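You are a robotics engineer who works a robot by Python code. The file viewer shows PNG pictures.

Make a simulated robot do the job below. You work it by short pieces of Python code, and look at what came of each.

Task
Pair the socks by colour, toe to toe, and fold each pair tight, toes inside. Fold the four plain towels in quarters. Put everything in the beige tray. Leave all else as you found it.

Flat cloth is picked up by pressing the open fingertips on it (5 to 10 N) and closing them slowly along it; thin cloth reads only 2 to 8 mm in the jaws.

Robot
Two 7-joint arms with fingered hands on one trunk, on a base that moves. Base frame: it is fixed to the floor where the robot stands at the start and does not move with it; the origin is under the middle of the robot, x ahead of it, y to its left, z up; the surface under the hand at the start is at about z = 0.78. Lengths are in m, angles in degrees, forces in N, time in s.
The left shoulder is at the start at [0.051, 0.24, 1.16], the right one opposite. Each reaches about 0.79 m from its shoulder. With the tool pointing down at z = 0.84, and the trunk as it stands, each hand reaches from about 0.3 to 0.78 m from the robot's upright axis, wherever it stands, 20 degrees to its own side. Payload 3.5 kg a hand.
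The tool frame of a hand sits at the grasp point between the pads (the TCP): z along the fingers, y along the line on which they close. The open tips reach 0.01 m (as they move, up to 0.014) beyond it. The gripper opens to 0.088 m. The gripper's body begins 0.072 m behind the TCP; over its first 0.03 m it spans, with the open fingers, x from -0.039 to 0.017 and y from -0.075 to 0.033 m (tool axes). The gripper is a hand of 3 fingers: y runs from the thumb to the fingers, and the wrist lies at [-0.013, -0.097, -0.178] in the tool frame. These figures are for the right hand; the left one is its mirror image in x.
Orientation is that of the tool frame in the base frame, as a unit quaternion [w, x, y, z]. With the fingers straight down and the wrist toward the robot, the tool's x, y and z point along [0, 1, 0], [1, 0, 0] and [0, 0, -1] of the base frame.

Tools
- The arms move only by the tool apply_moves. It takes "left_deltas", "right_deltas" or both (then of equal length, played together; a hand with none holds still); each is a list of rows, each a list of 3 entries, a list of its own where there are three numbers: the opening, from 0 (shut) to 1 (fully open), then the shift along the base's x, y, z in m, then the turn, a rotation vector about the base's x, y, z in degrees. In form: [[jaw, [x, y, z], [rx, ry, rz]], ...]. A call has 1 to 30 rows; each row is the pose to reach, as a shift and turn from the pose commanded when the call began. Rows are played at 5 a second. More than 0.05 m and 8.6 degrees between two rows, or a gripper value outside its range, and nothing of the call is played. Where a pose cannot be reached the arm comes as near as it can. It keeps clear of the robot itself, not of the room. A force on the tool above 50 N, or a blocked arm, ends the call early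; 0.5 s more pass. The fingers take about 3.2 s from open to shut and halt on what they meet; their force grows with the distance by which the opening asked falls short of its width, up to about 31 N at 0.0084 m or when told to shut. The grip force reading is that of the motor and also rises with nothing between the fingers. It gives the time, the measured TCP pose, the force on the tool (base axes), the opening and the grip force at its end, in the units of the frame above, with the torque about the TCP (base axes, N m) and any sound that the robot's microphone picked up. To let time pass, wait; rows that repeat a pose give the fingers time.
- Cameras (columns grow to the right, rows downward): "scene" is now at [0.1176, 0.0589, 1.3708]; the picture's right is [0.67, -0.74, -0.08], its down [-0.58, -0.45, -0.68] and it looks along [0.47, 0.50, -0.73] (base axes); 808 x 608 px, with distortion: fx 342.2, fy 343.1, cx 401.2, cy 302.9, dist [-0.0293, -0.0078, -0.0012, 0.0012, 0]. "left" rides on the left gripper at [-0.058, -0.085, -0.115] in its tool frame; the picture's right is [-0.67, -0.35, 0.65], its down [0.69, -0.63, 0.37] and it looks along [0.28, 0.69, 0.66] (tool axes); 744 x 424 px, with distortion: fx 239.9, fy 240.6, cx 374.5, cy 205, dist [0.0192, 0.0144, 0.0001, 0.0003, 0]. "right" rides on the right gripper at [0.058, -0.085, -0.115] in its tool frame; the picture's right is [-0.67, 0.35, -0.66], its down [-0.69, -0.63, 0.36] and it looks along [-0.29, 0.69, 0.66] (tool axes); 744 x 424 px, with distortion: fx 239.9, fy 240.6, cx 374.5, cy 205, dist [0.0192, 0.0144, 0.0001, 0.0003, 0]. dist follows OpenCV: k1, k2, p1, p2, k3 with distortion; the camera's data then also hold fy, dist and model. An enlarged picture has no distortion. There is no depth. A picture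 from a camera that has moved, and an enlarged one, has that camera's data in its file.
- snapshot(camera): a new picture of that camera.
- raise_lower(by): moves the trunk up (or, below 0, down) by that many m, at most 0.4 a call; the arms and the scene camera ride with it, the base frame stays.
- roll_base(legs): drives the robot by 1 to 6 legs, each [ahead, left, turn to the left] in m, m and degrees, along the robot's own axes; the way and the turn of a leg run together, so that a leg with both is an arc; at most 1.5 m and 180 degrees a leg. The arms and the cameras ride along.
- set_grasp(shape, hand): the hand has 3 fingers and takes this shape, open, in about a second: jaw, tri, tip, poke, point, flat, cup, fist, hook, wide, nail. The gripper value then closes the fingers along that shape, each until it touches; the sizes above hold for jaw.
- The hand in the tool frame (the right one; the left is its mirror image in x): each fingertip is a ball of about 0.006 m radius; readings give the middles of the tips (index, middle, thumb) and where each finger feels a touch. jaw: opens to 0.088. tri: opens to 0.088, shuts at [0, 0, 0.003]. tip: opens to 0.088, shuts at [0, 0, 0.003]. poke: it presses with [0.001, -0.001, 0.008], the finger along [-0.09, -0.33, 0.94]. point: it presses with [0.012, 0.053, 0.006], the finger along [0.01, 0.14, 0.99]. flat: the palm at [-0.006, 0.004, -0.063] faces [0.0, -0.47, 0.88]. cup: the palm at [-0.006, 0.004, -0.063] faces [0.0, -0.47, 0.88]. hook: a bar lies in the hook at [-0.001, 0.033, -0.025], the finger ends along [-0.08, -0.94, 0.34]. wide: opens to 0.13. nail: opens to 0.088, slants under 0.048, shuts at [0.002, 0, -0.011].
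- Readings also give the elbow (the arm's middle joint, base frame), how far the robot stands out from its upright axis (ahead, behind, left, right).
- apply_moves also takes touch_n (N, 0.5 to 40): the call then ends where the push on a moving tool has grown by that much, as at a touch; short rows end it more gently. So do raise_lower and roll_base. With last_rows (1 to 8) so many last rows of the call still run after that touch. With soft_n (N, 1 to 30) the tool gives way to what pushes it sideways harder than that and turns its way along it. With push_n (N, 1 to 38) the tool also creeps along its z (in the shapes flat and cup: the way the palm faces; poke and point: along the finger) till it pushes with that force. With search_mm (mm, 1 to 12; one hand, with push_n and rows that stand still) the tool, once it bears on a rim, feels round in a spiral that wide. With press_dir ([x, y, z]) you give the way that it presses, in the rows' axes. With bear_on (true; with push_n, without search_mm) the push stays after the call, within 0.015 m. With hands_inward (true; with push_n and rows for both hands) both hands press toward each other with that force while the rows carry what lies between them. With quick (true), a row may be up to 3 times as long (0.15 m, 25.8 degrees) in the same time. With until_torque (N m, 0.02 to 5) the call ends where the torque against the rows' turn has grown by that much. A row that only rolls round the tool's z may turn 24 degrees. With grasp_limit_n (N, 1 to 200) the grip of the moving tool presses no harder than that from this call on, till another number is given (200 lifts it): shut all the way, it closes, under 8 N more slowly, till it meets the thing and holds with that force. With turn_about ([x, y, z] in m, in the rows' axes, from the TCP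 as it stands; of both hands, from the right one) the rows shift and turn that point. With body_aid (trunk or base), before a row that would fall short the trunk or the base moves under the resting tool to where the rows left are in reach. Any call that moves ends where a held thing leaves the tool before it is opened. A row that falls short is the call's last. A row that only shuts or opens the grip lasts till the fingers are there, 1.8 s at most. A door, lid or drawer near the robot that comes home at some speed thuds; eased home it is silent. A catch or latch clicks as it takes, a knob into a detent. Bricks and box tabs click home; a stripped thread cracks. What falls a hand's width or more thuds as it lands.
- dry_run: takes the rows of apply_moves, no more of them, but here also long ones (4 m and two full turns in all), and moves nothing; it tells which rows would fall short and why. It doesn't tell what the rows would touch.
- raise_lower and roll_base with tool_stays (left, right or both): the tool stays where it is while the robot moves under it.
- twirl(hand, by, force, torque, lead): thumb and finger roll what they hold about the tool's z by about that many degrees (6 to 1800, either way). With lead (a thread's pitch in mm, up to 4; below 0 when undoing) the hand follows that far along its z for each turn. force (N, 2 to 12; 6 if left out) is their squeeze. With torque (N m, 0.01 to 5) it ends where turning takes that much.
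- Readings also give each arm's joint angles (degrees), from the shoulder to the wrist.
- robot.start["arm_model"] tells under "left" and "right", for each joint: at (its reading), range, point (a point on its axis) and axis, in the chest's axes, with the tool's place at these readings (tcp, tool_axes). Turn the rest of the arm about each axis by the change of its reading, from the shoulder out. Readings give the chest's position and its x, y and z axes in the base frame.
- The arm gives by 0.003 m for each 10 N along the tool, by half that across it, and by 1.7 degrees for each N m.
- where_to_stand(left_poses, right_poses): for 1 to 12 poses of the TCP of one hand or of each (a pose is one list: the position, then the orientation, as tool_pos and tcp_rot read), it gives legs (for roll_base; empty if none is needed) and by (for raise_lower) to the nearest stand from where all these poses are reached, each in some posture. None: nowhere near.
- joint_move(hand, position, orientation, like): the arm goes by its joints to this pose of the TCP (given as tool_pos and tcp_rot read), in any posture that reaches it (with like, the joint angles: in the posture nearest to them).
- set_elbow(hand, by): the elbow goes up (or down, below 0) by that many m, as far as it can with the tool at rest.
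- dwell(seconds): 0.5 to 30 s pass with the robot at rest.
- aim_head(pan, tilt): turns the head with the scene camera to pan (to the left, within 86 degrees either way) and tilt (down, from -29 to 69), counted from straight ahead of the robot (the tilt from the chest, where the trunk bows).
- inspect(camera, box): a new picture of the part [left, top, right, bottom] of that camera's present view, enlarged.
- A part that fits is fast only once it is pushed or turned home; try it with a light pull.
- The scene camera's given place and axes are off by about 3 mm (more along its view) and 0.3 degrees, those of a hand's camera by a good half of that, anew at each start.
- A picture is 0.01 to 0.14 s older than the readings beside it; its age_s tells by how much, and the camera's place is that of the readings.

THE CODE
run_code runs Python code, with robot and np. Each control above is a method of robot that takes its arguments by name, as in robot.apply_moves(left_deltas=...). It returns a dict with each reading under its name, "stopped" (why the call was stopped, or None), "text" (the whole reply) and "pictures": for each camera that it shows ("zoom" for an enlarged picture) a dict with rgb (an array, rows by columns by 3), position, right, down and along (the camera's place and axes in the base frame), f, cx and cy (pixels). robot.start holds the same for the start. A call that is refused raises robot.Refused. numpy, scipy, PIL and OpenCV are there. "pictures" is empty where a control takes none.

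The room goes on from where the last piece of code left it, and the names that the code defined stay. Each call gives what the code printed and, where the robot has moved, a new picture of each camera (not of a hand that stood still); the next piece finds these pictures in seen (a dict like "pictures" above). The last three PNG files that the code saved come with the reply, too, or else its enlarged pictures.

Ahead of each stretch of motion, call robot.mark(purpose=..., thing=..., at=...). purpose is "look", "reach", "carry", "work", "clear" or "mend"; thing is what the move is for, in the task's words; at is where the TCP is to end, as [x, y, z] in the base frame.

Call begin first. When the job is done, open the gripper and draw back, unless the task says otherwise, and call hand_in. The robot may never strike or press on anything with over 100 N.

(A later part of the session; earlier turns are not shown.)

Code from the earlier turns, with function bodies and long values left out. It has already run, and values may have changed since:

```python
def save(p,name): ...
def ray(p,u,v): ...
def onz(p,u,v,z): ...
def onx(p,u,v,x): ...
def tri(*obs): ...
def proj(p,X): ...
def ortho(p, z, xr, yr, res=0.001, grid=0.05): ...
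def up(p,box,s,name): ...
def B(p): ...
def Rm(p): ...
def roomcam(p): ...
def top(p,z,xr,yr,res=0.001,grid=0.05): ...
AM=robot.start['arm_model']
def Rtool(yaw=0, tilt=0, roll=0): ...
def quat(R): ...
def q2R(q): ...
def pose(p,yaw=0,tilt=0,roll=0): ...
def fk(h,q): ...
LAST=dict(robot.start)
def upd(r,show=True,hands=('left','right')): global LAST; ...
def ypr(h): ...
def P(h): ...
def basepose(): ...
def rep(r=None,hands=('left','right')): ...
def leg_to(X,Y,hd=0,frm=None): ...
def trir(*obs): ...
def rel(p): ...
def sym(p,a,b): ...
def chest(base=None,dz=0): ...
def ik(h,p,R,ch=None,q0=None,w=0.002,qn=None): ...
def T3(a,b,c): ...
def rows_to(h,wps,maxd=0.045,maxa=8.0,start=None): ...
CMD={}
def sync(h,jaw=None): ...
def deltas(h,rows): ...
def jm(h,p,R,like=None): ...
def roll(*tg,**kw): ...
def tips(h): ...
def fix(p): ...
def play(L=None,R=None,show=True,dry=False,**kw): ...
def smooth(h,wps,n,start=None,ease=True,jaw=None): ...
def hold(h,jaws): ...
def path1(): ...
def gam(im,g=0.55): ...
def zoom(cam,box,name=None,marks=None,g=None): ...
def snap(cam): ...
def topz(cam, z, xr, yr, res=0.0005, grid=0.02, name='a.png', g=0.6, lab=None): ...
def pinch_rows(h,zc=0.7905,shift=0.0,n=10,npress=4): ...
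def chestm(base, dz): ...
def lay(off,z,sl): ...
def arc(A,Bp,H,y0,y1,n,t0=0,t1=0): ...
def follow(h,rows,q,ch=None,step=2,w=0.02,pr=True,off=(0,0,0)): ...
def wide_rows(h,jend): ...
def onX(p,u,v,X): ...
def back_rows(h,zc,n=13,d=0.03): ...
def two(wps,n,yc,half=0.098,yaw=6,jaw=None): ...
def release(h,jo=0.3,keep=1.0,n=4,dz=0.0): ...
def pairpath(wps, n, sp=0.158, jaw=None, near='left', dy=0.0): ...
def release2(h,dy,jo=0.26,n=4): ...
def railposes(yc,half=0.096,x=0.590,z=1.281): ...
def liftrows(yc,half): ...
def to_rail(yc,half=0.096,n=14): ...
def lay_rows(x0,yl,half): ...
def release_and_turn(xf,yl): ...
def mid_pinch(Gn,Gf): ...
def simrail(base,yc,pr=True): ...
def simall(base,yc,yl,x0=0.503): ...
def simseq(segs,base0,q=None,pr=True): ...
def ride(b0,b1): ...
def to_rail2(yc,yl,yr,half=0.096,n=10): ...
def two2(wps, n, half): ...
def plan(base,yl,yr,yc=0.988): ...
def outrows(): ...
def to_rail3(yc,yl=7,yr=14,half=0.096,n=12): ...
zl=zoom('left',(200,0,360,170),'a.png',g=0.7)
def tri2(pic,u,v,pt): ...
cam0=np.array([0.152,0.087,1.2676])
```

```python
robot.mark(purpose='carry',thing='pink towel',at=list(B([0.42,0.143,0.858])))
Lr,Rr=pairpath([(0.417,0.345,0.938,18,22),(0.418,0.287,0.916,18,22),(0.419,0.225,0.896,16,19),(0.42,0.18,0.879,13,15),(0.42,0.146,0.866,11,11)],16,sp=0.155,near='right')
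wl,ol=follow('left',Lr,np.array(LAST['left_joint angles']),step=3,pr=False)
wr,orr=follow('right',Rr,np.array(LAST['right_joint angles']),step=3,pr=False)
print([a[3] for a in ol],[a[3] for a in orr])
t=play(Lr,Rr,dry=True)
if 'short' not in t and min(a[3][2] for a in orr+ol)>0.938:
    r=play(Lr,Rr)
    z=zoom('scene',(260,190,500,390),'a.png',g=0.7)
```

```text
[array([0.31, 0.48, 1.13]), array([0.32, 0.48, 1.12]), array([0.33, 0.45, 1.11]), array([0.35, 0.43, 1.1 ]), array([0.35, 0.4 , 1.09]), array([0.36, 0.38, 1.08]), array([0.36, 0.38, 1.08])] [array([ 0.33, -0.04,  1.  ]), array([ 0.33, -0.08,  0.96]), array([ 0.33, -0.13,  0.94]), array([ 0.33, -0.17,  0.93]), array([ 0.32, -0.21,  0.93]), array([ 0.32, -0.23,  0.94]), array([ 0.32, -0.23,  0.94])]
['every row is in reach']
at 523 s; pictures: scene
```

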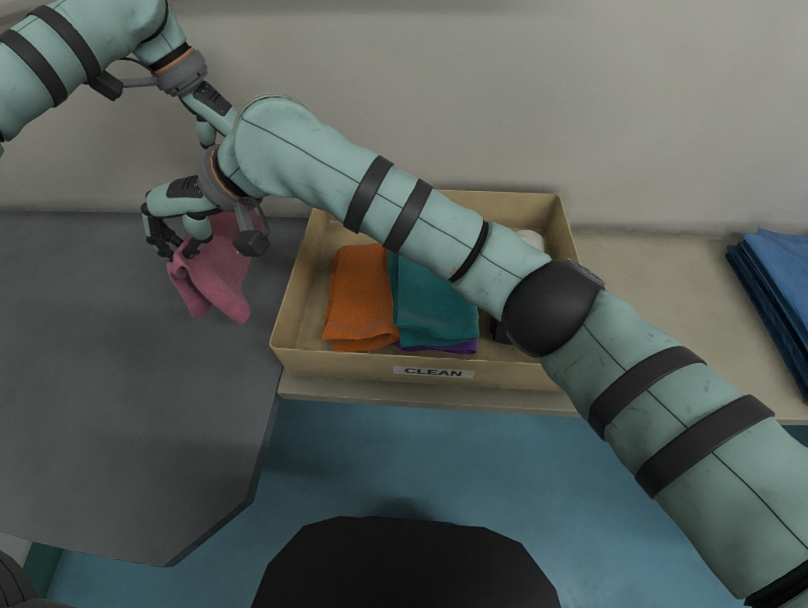

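```python
Lr,Rr=pairpath([(0.417,0.345,0.938,18,19),(0.418,0.287,0.916,17,15),(0.419,0.225,0.896,15,11),(0.42,0.18,0.879,13,10),(0.42,0.146,0.866,11,10)],16,sp=0.155,near='right')
wr,orr=follow('right',Rr,np.array(LAST['right_joint angles']),step=2,pr=False)
print([a[3] for a in orr])
if min(a[3][2] for a in orr)<0.955:
    r=robot.set_elbow(hand='right',by=0.03);upd(r,True,('right',))
    wr,orr=follow('right',Rr,np.array(LAST['right_joint angles']),step=2,pr=False)
    print([a[3] for a in orr])
t=play(Lr,Rr,dry=True)
if 'short' not in t and min(a[3][2] for a in orr)>0.95:
    r=play(Lr,Rr)
    z=zoom('scene',(260,190,500,390),'a.png',g=0.7)
```

```text
[array([ 0.33, -0.04,  1.  ]), array([ 0.33, -0.06,  0.98]), array([ 0.34, -0.09,  0.97]), array([ 0.34, -0.12,  0.97]), array([ 0.34, -0.14,  0.96]), array([ 0.34, -0.17,  0.96]), array([ 0.33, -0.2 ,  0.95]), array([ 0.32, -0.22,  0.94]), array([ 0.32, -0.23,  0.94])]
  right p [0.4172 0.3697 0.9707] ytr [89.9 21.5  0.1] F [ 0.5 -1.3 -0.8] open 0.0075 grip 25.1 q [94.1, 3.4, -52.0, 69.2, 97.4, -57.6, 0.4] elb [ 0.34 -0.05  1.03]
  t 523.7 base [-0.039  0.077  0.   ] chest [0.004 0.082 1.08 ] pitch 13.3 out [0.68, 0.26, 0.47, 0.31]
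[array([ 0.34, -0.05,  1.03]), array([ 0.35, -0.07,  1.01]), array([ 0.35, -0.1 ,  1.01]), array([ 0.35, -0.13,  1.  ]), array([ 0.35, -0.16,  1.  ]), array([ 0.35, -0.19,  0.99]), array([ 0.34, -0.21,  0.99]), array([ 0.33, -0.24,  0.98]), array([ 0.33, -0.25,  0.98])]
['every row is in reach']
  left p [0.5749 0.145  0.8654] ytr [-90. -11.   0.] F [0.7 0.6 2.1] open 0.0055 grip 25.1 q [94.9, 38.2, -73.5, 62.3, 132.5, -82.4, -26.6] elb [0.36 0.38 1.08]
  right p [0.4193 0.1455 0.8666] ytr [90. 10.  0.] F [-1.   0.4 -0.7] open 0.0064 grip 24.6 q [74.2, 36.0, -55.1, 103.0, 102.1, -66.2, 0.6] elb [ 0.33 -0.25  0.98]
  t 528.8 base [-0.039  0.077  0.   ] chest [0.004 0.081 1.08 ] pitch 13.3 out [0.68, 0.26, 0.37, 0.39]
   left joints allow a turn about the tool's z of : [30.0, -100.0]
   right joints allow a turn about the tool's z of : [110.0, -100.0]
at 529 s; pictures: scene, right, left, a.png
```

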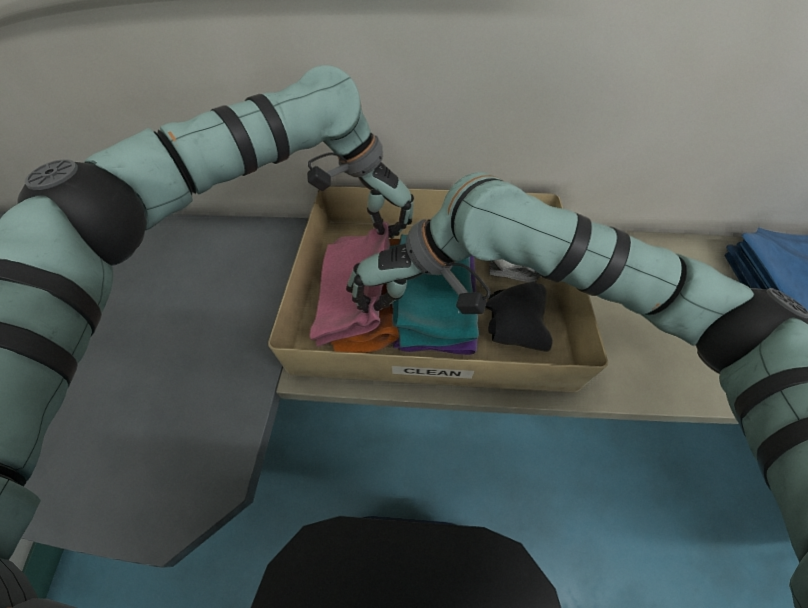

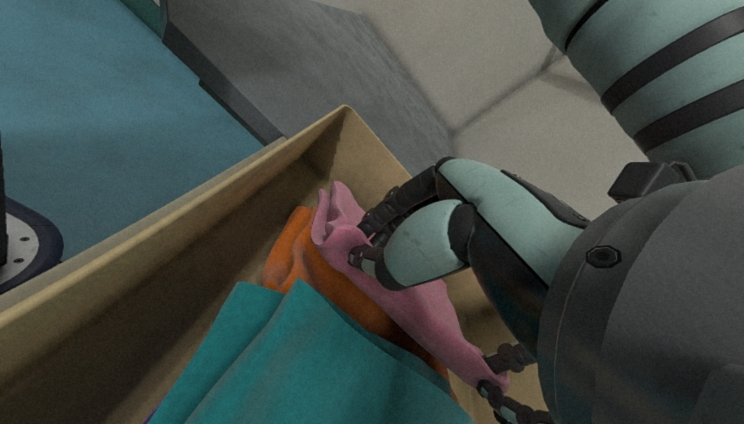

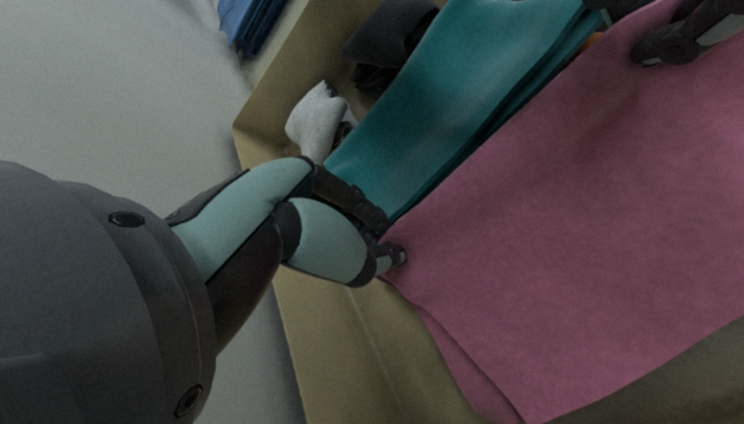

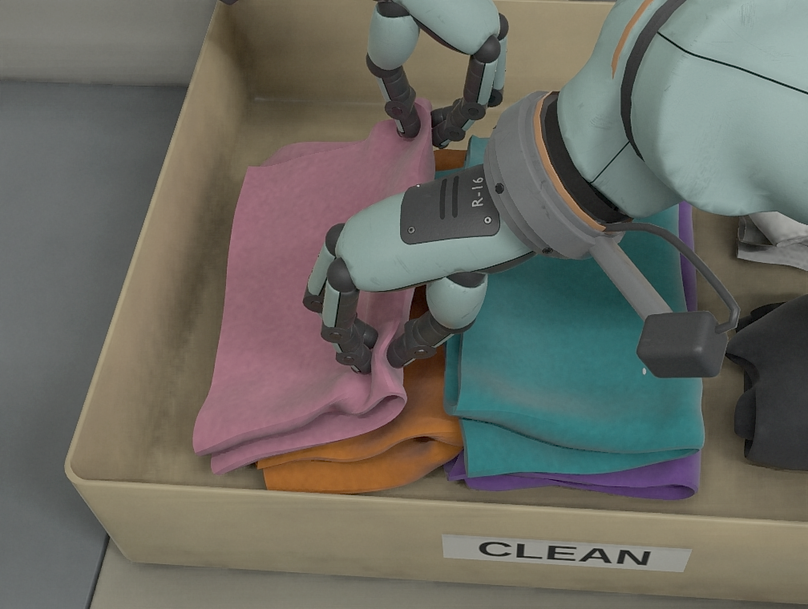

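```python
Lr,Rr=pairpath([(0.418,0.140,0.859,12,12)],2,sp=0.155,near='right')
r=play(Lr,Rr,show=False)
robot.mark(purpose='clear',thing='pink towel',at=list(B([0.418,0.128,0.915])))
def rel3(h,dy=-0.008,dz=0.004,jo=0.28,n=4):
    p,R,j=CMD[h]
    rows=[(jo*i/n,p+np.array([0,dy*i/n,dz*i/n]),R) for i in range(1,n+1)]
    rows+=[rows[-1]]
    return rows+smooth(h,[(rows[-1][1]+[0,-0.004,0.05],None)],4,start=(rows[-1][1],R,jo))
r=play(rel3('left'),rel3('right'))
z=zoom('scene',(260,190,500,390),'a.png',g=0.7)
```

```text
left p [0.5727 0.1265 0.9134] ytr [-90.1 -11.9  -0.1] F [ 1.  -0.3  0.2] open 0.0261 grip 0.0 q [101.3, 37.2, -74.8, 61.2, 137.0, -86.6, -22.2] elb [0.36 0.37 1.11]
  right p [0.4179 0.1272 0.914 ] ytr [90.  11.8  0.3] F [-0.7 -0.9 -0.4] open 0.0238 grip 0.0 q [77.0, 41.0, -51.7, 106.7, 108.8, -67.8, 2.1] elb [ 0.33 -0.27  1.  ]
  t 532.4 base [-0.039  0.077  0.   ] chest [0.004 0.08  1.079] pitch 13.3 out [0.68, 0.26, 0.36, 0.41]
   left joints allow a turn about the tool's z of : [30.0, -100.0]
   right joints allow a turn about the tool's z of : [110.0, -90.0]
at 532 s; pictures: scene, right, left, a.png
```

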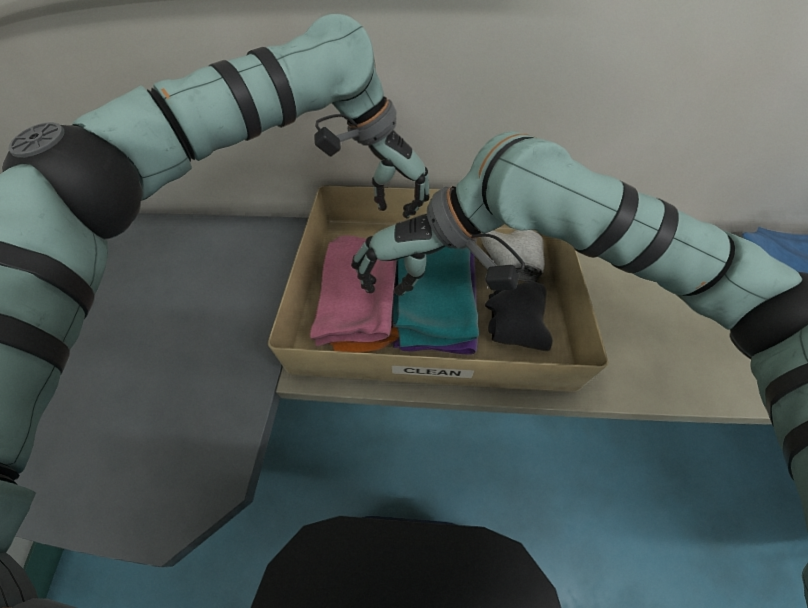

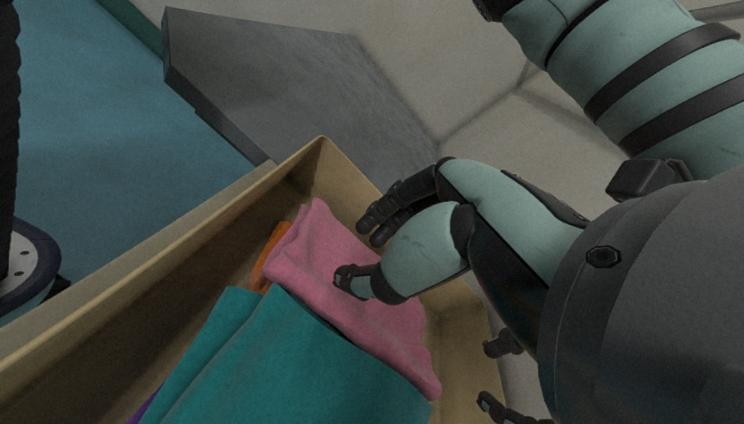

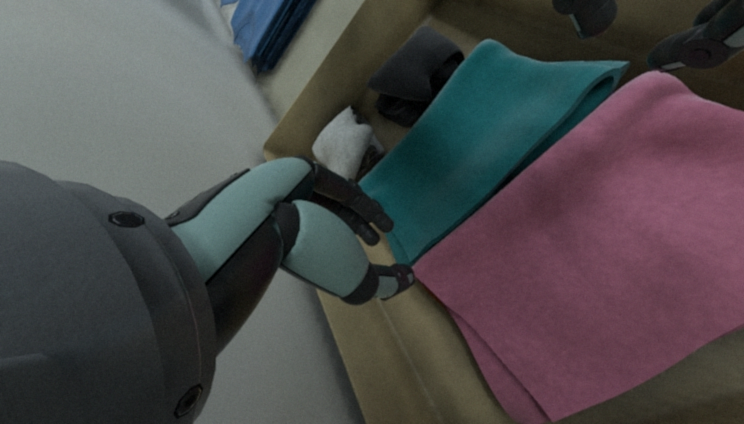

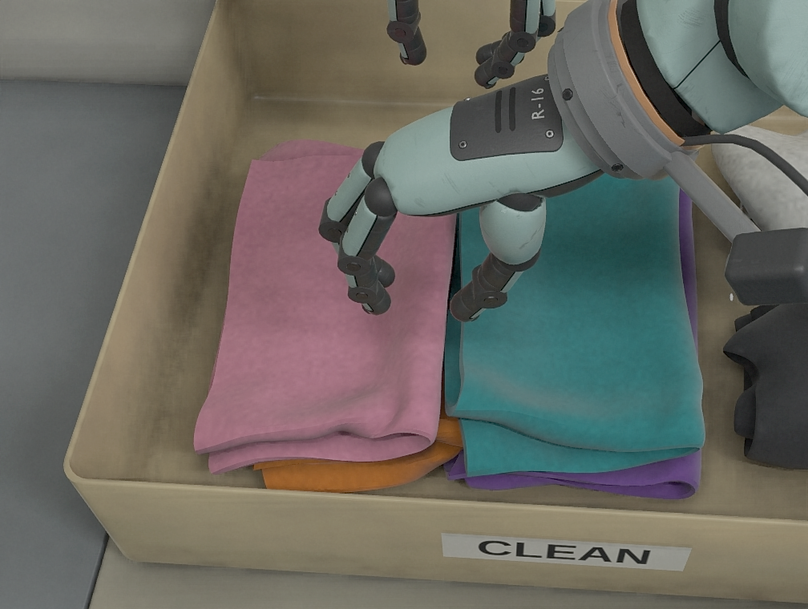

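```python
pl,pr=CMD['left'][0],CMD['right'][0]
Lr=smooth('left',[(pl+[-0.01,0.02,0.05],Rtool(-80,-5)),([0.46,0.27,1.05],Rtool(-45,12))],10,jaw=1.0)
Rr=smooth('right',[(pr+[0.0,-0.035,0.05],Rtool(80,12)),([0.45,-0.11,1.05],Rtool(42,12))],10,jaw=1.0)
t=play(Lr,Rr,dry=True)
if 'short' not in t:
    robot.mark(purpose='clear',thing='beige tray',at=list(B([0.45,-0.11,1.05])))
    r=play(Lr,Rr)
    topz('scene',0.83,(0.33,0.70),(-0.17,0.30),res=0.0005)
    z=zoom('scene',(260,170,620,400),'b.png',g=0.7)
```

```text
['every row is in reach']
  left p [0.4596 0.2685 1.0502] ytr [-45.   12.    0.1] F [ 0.5 -0.7  1.5] open 0.0867 grip 0.1 q [101.4, 94.0, -69.3, 121.9, 117.0, -52.6, 24.2] elb [0.18 0.58 1.18]
  right p [ 0.4499 -0.1112  1.0506] ytr [42.  12.3  0.2] F [-0.2  0.9 -0.4] open 0.0818 grip 0.2 q [75.6, 89.9, -37.2, 123.9, 112.9, -64.6, 35.4] elb [ 0.18 -0.43  1.13]
  t 534.9 base [-0.039  0.077  0.   ] chest [0.002 0.08  1.079] pitch 13.2 out [0.55, 0.26, 0.57, 0.57]
   left joints allow a turn about the tool's z of : [70.0, -140.0]
   right joints allow a turn about the tool's z of : [90.0, -70.0]
at 538 s; pictures: scene, right, left, a.png, b.png
```

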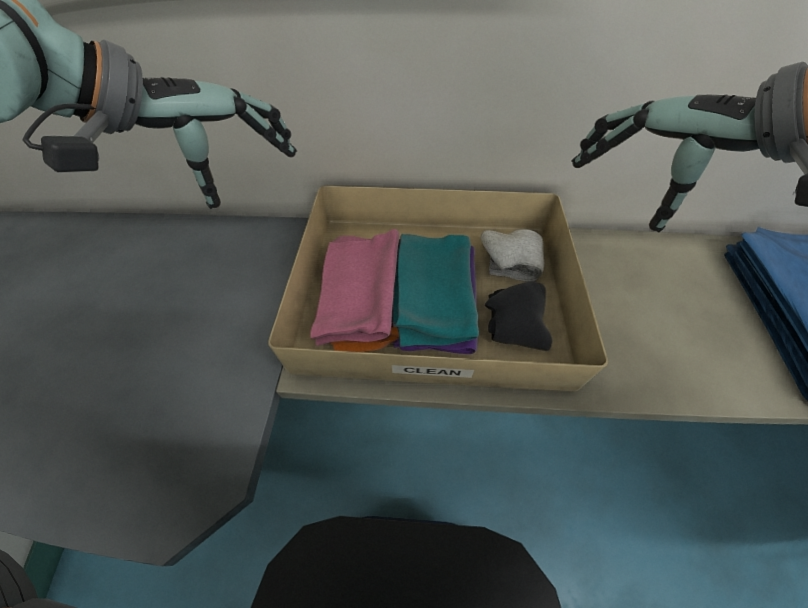

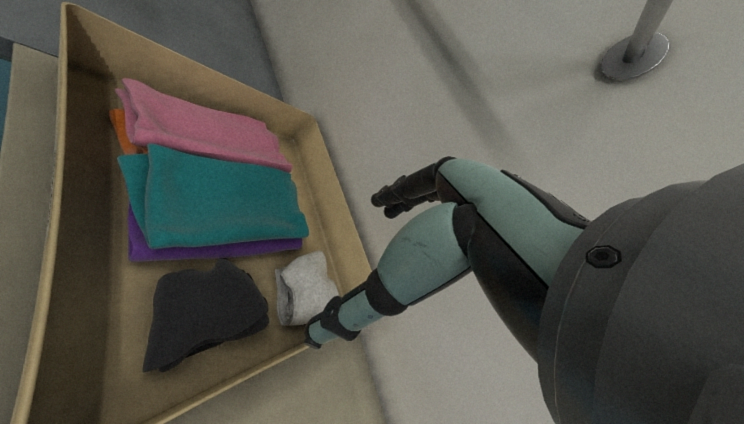

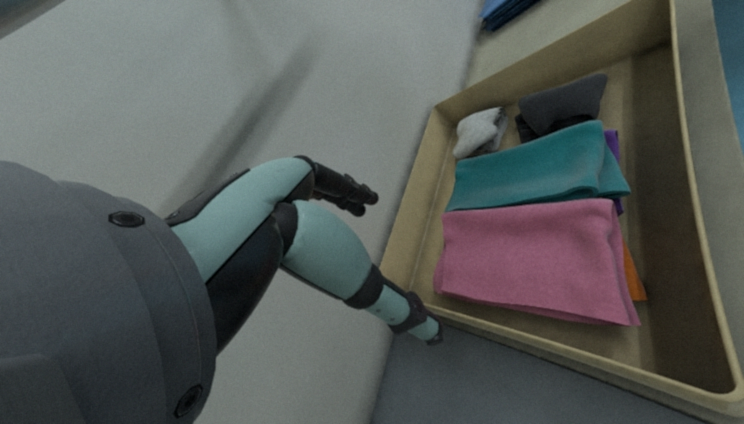

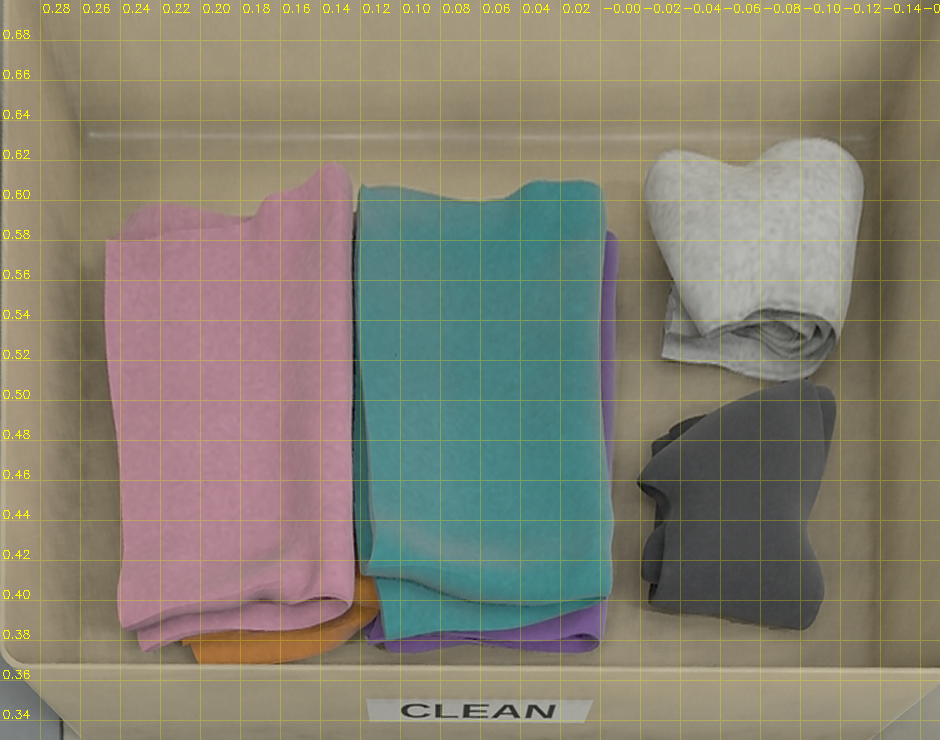

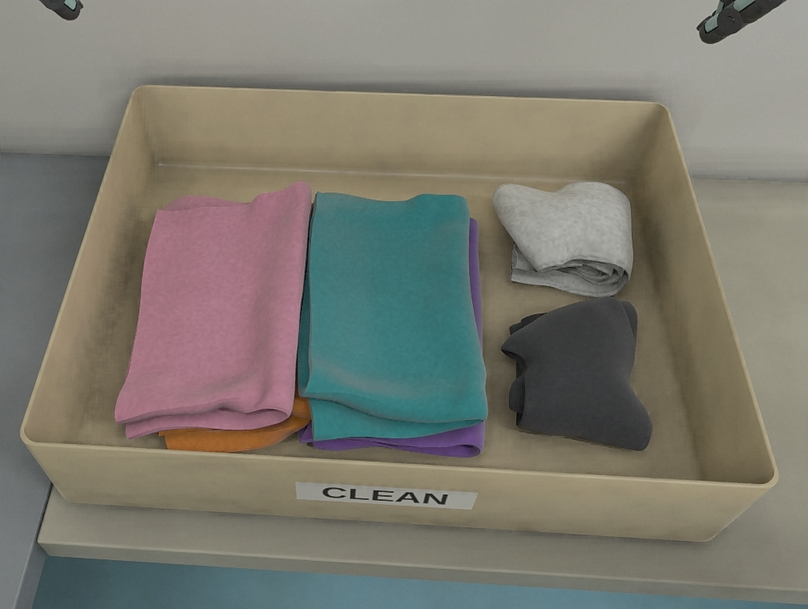

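Request:
hand_in()

```text
Handed in.
```

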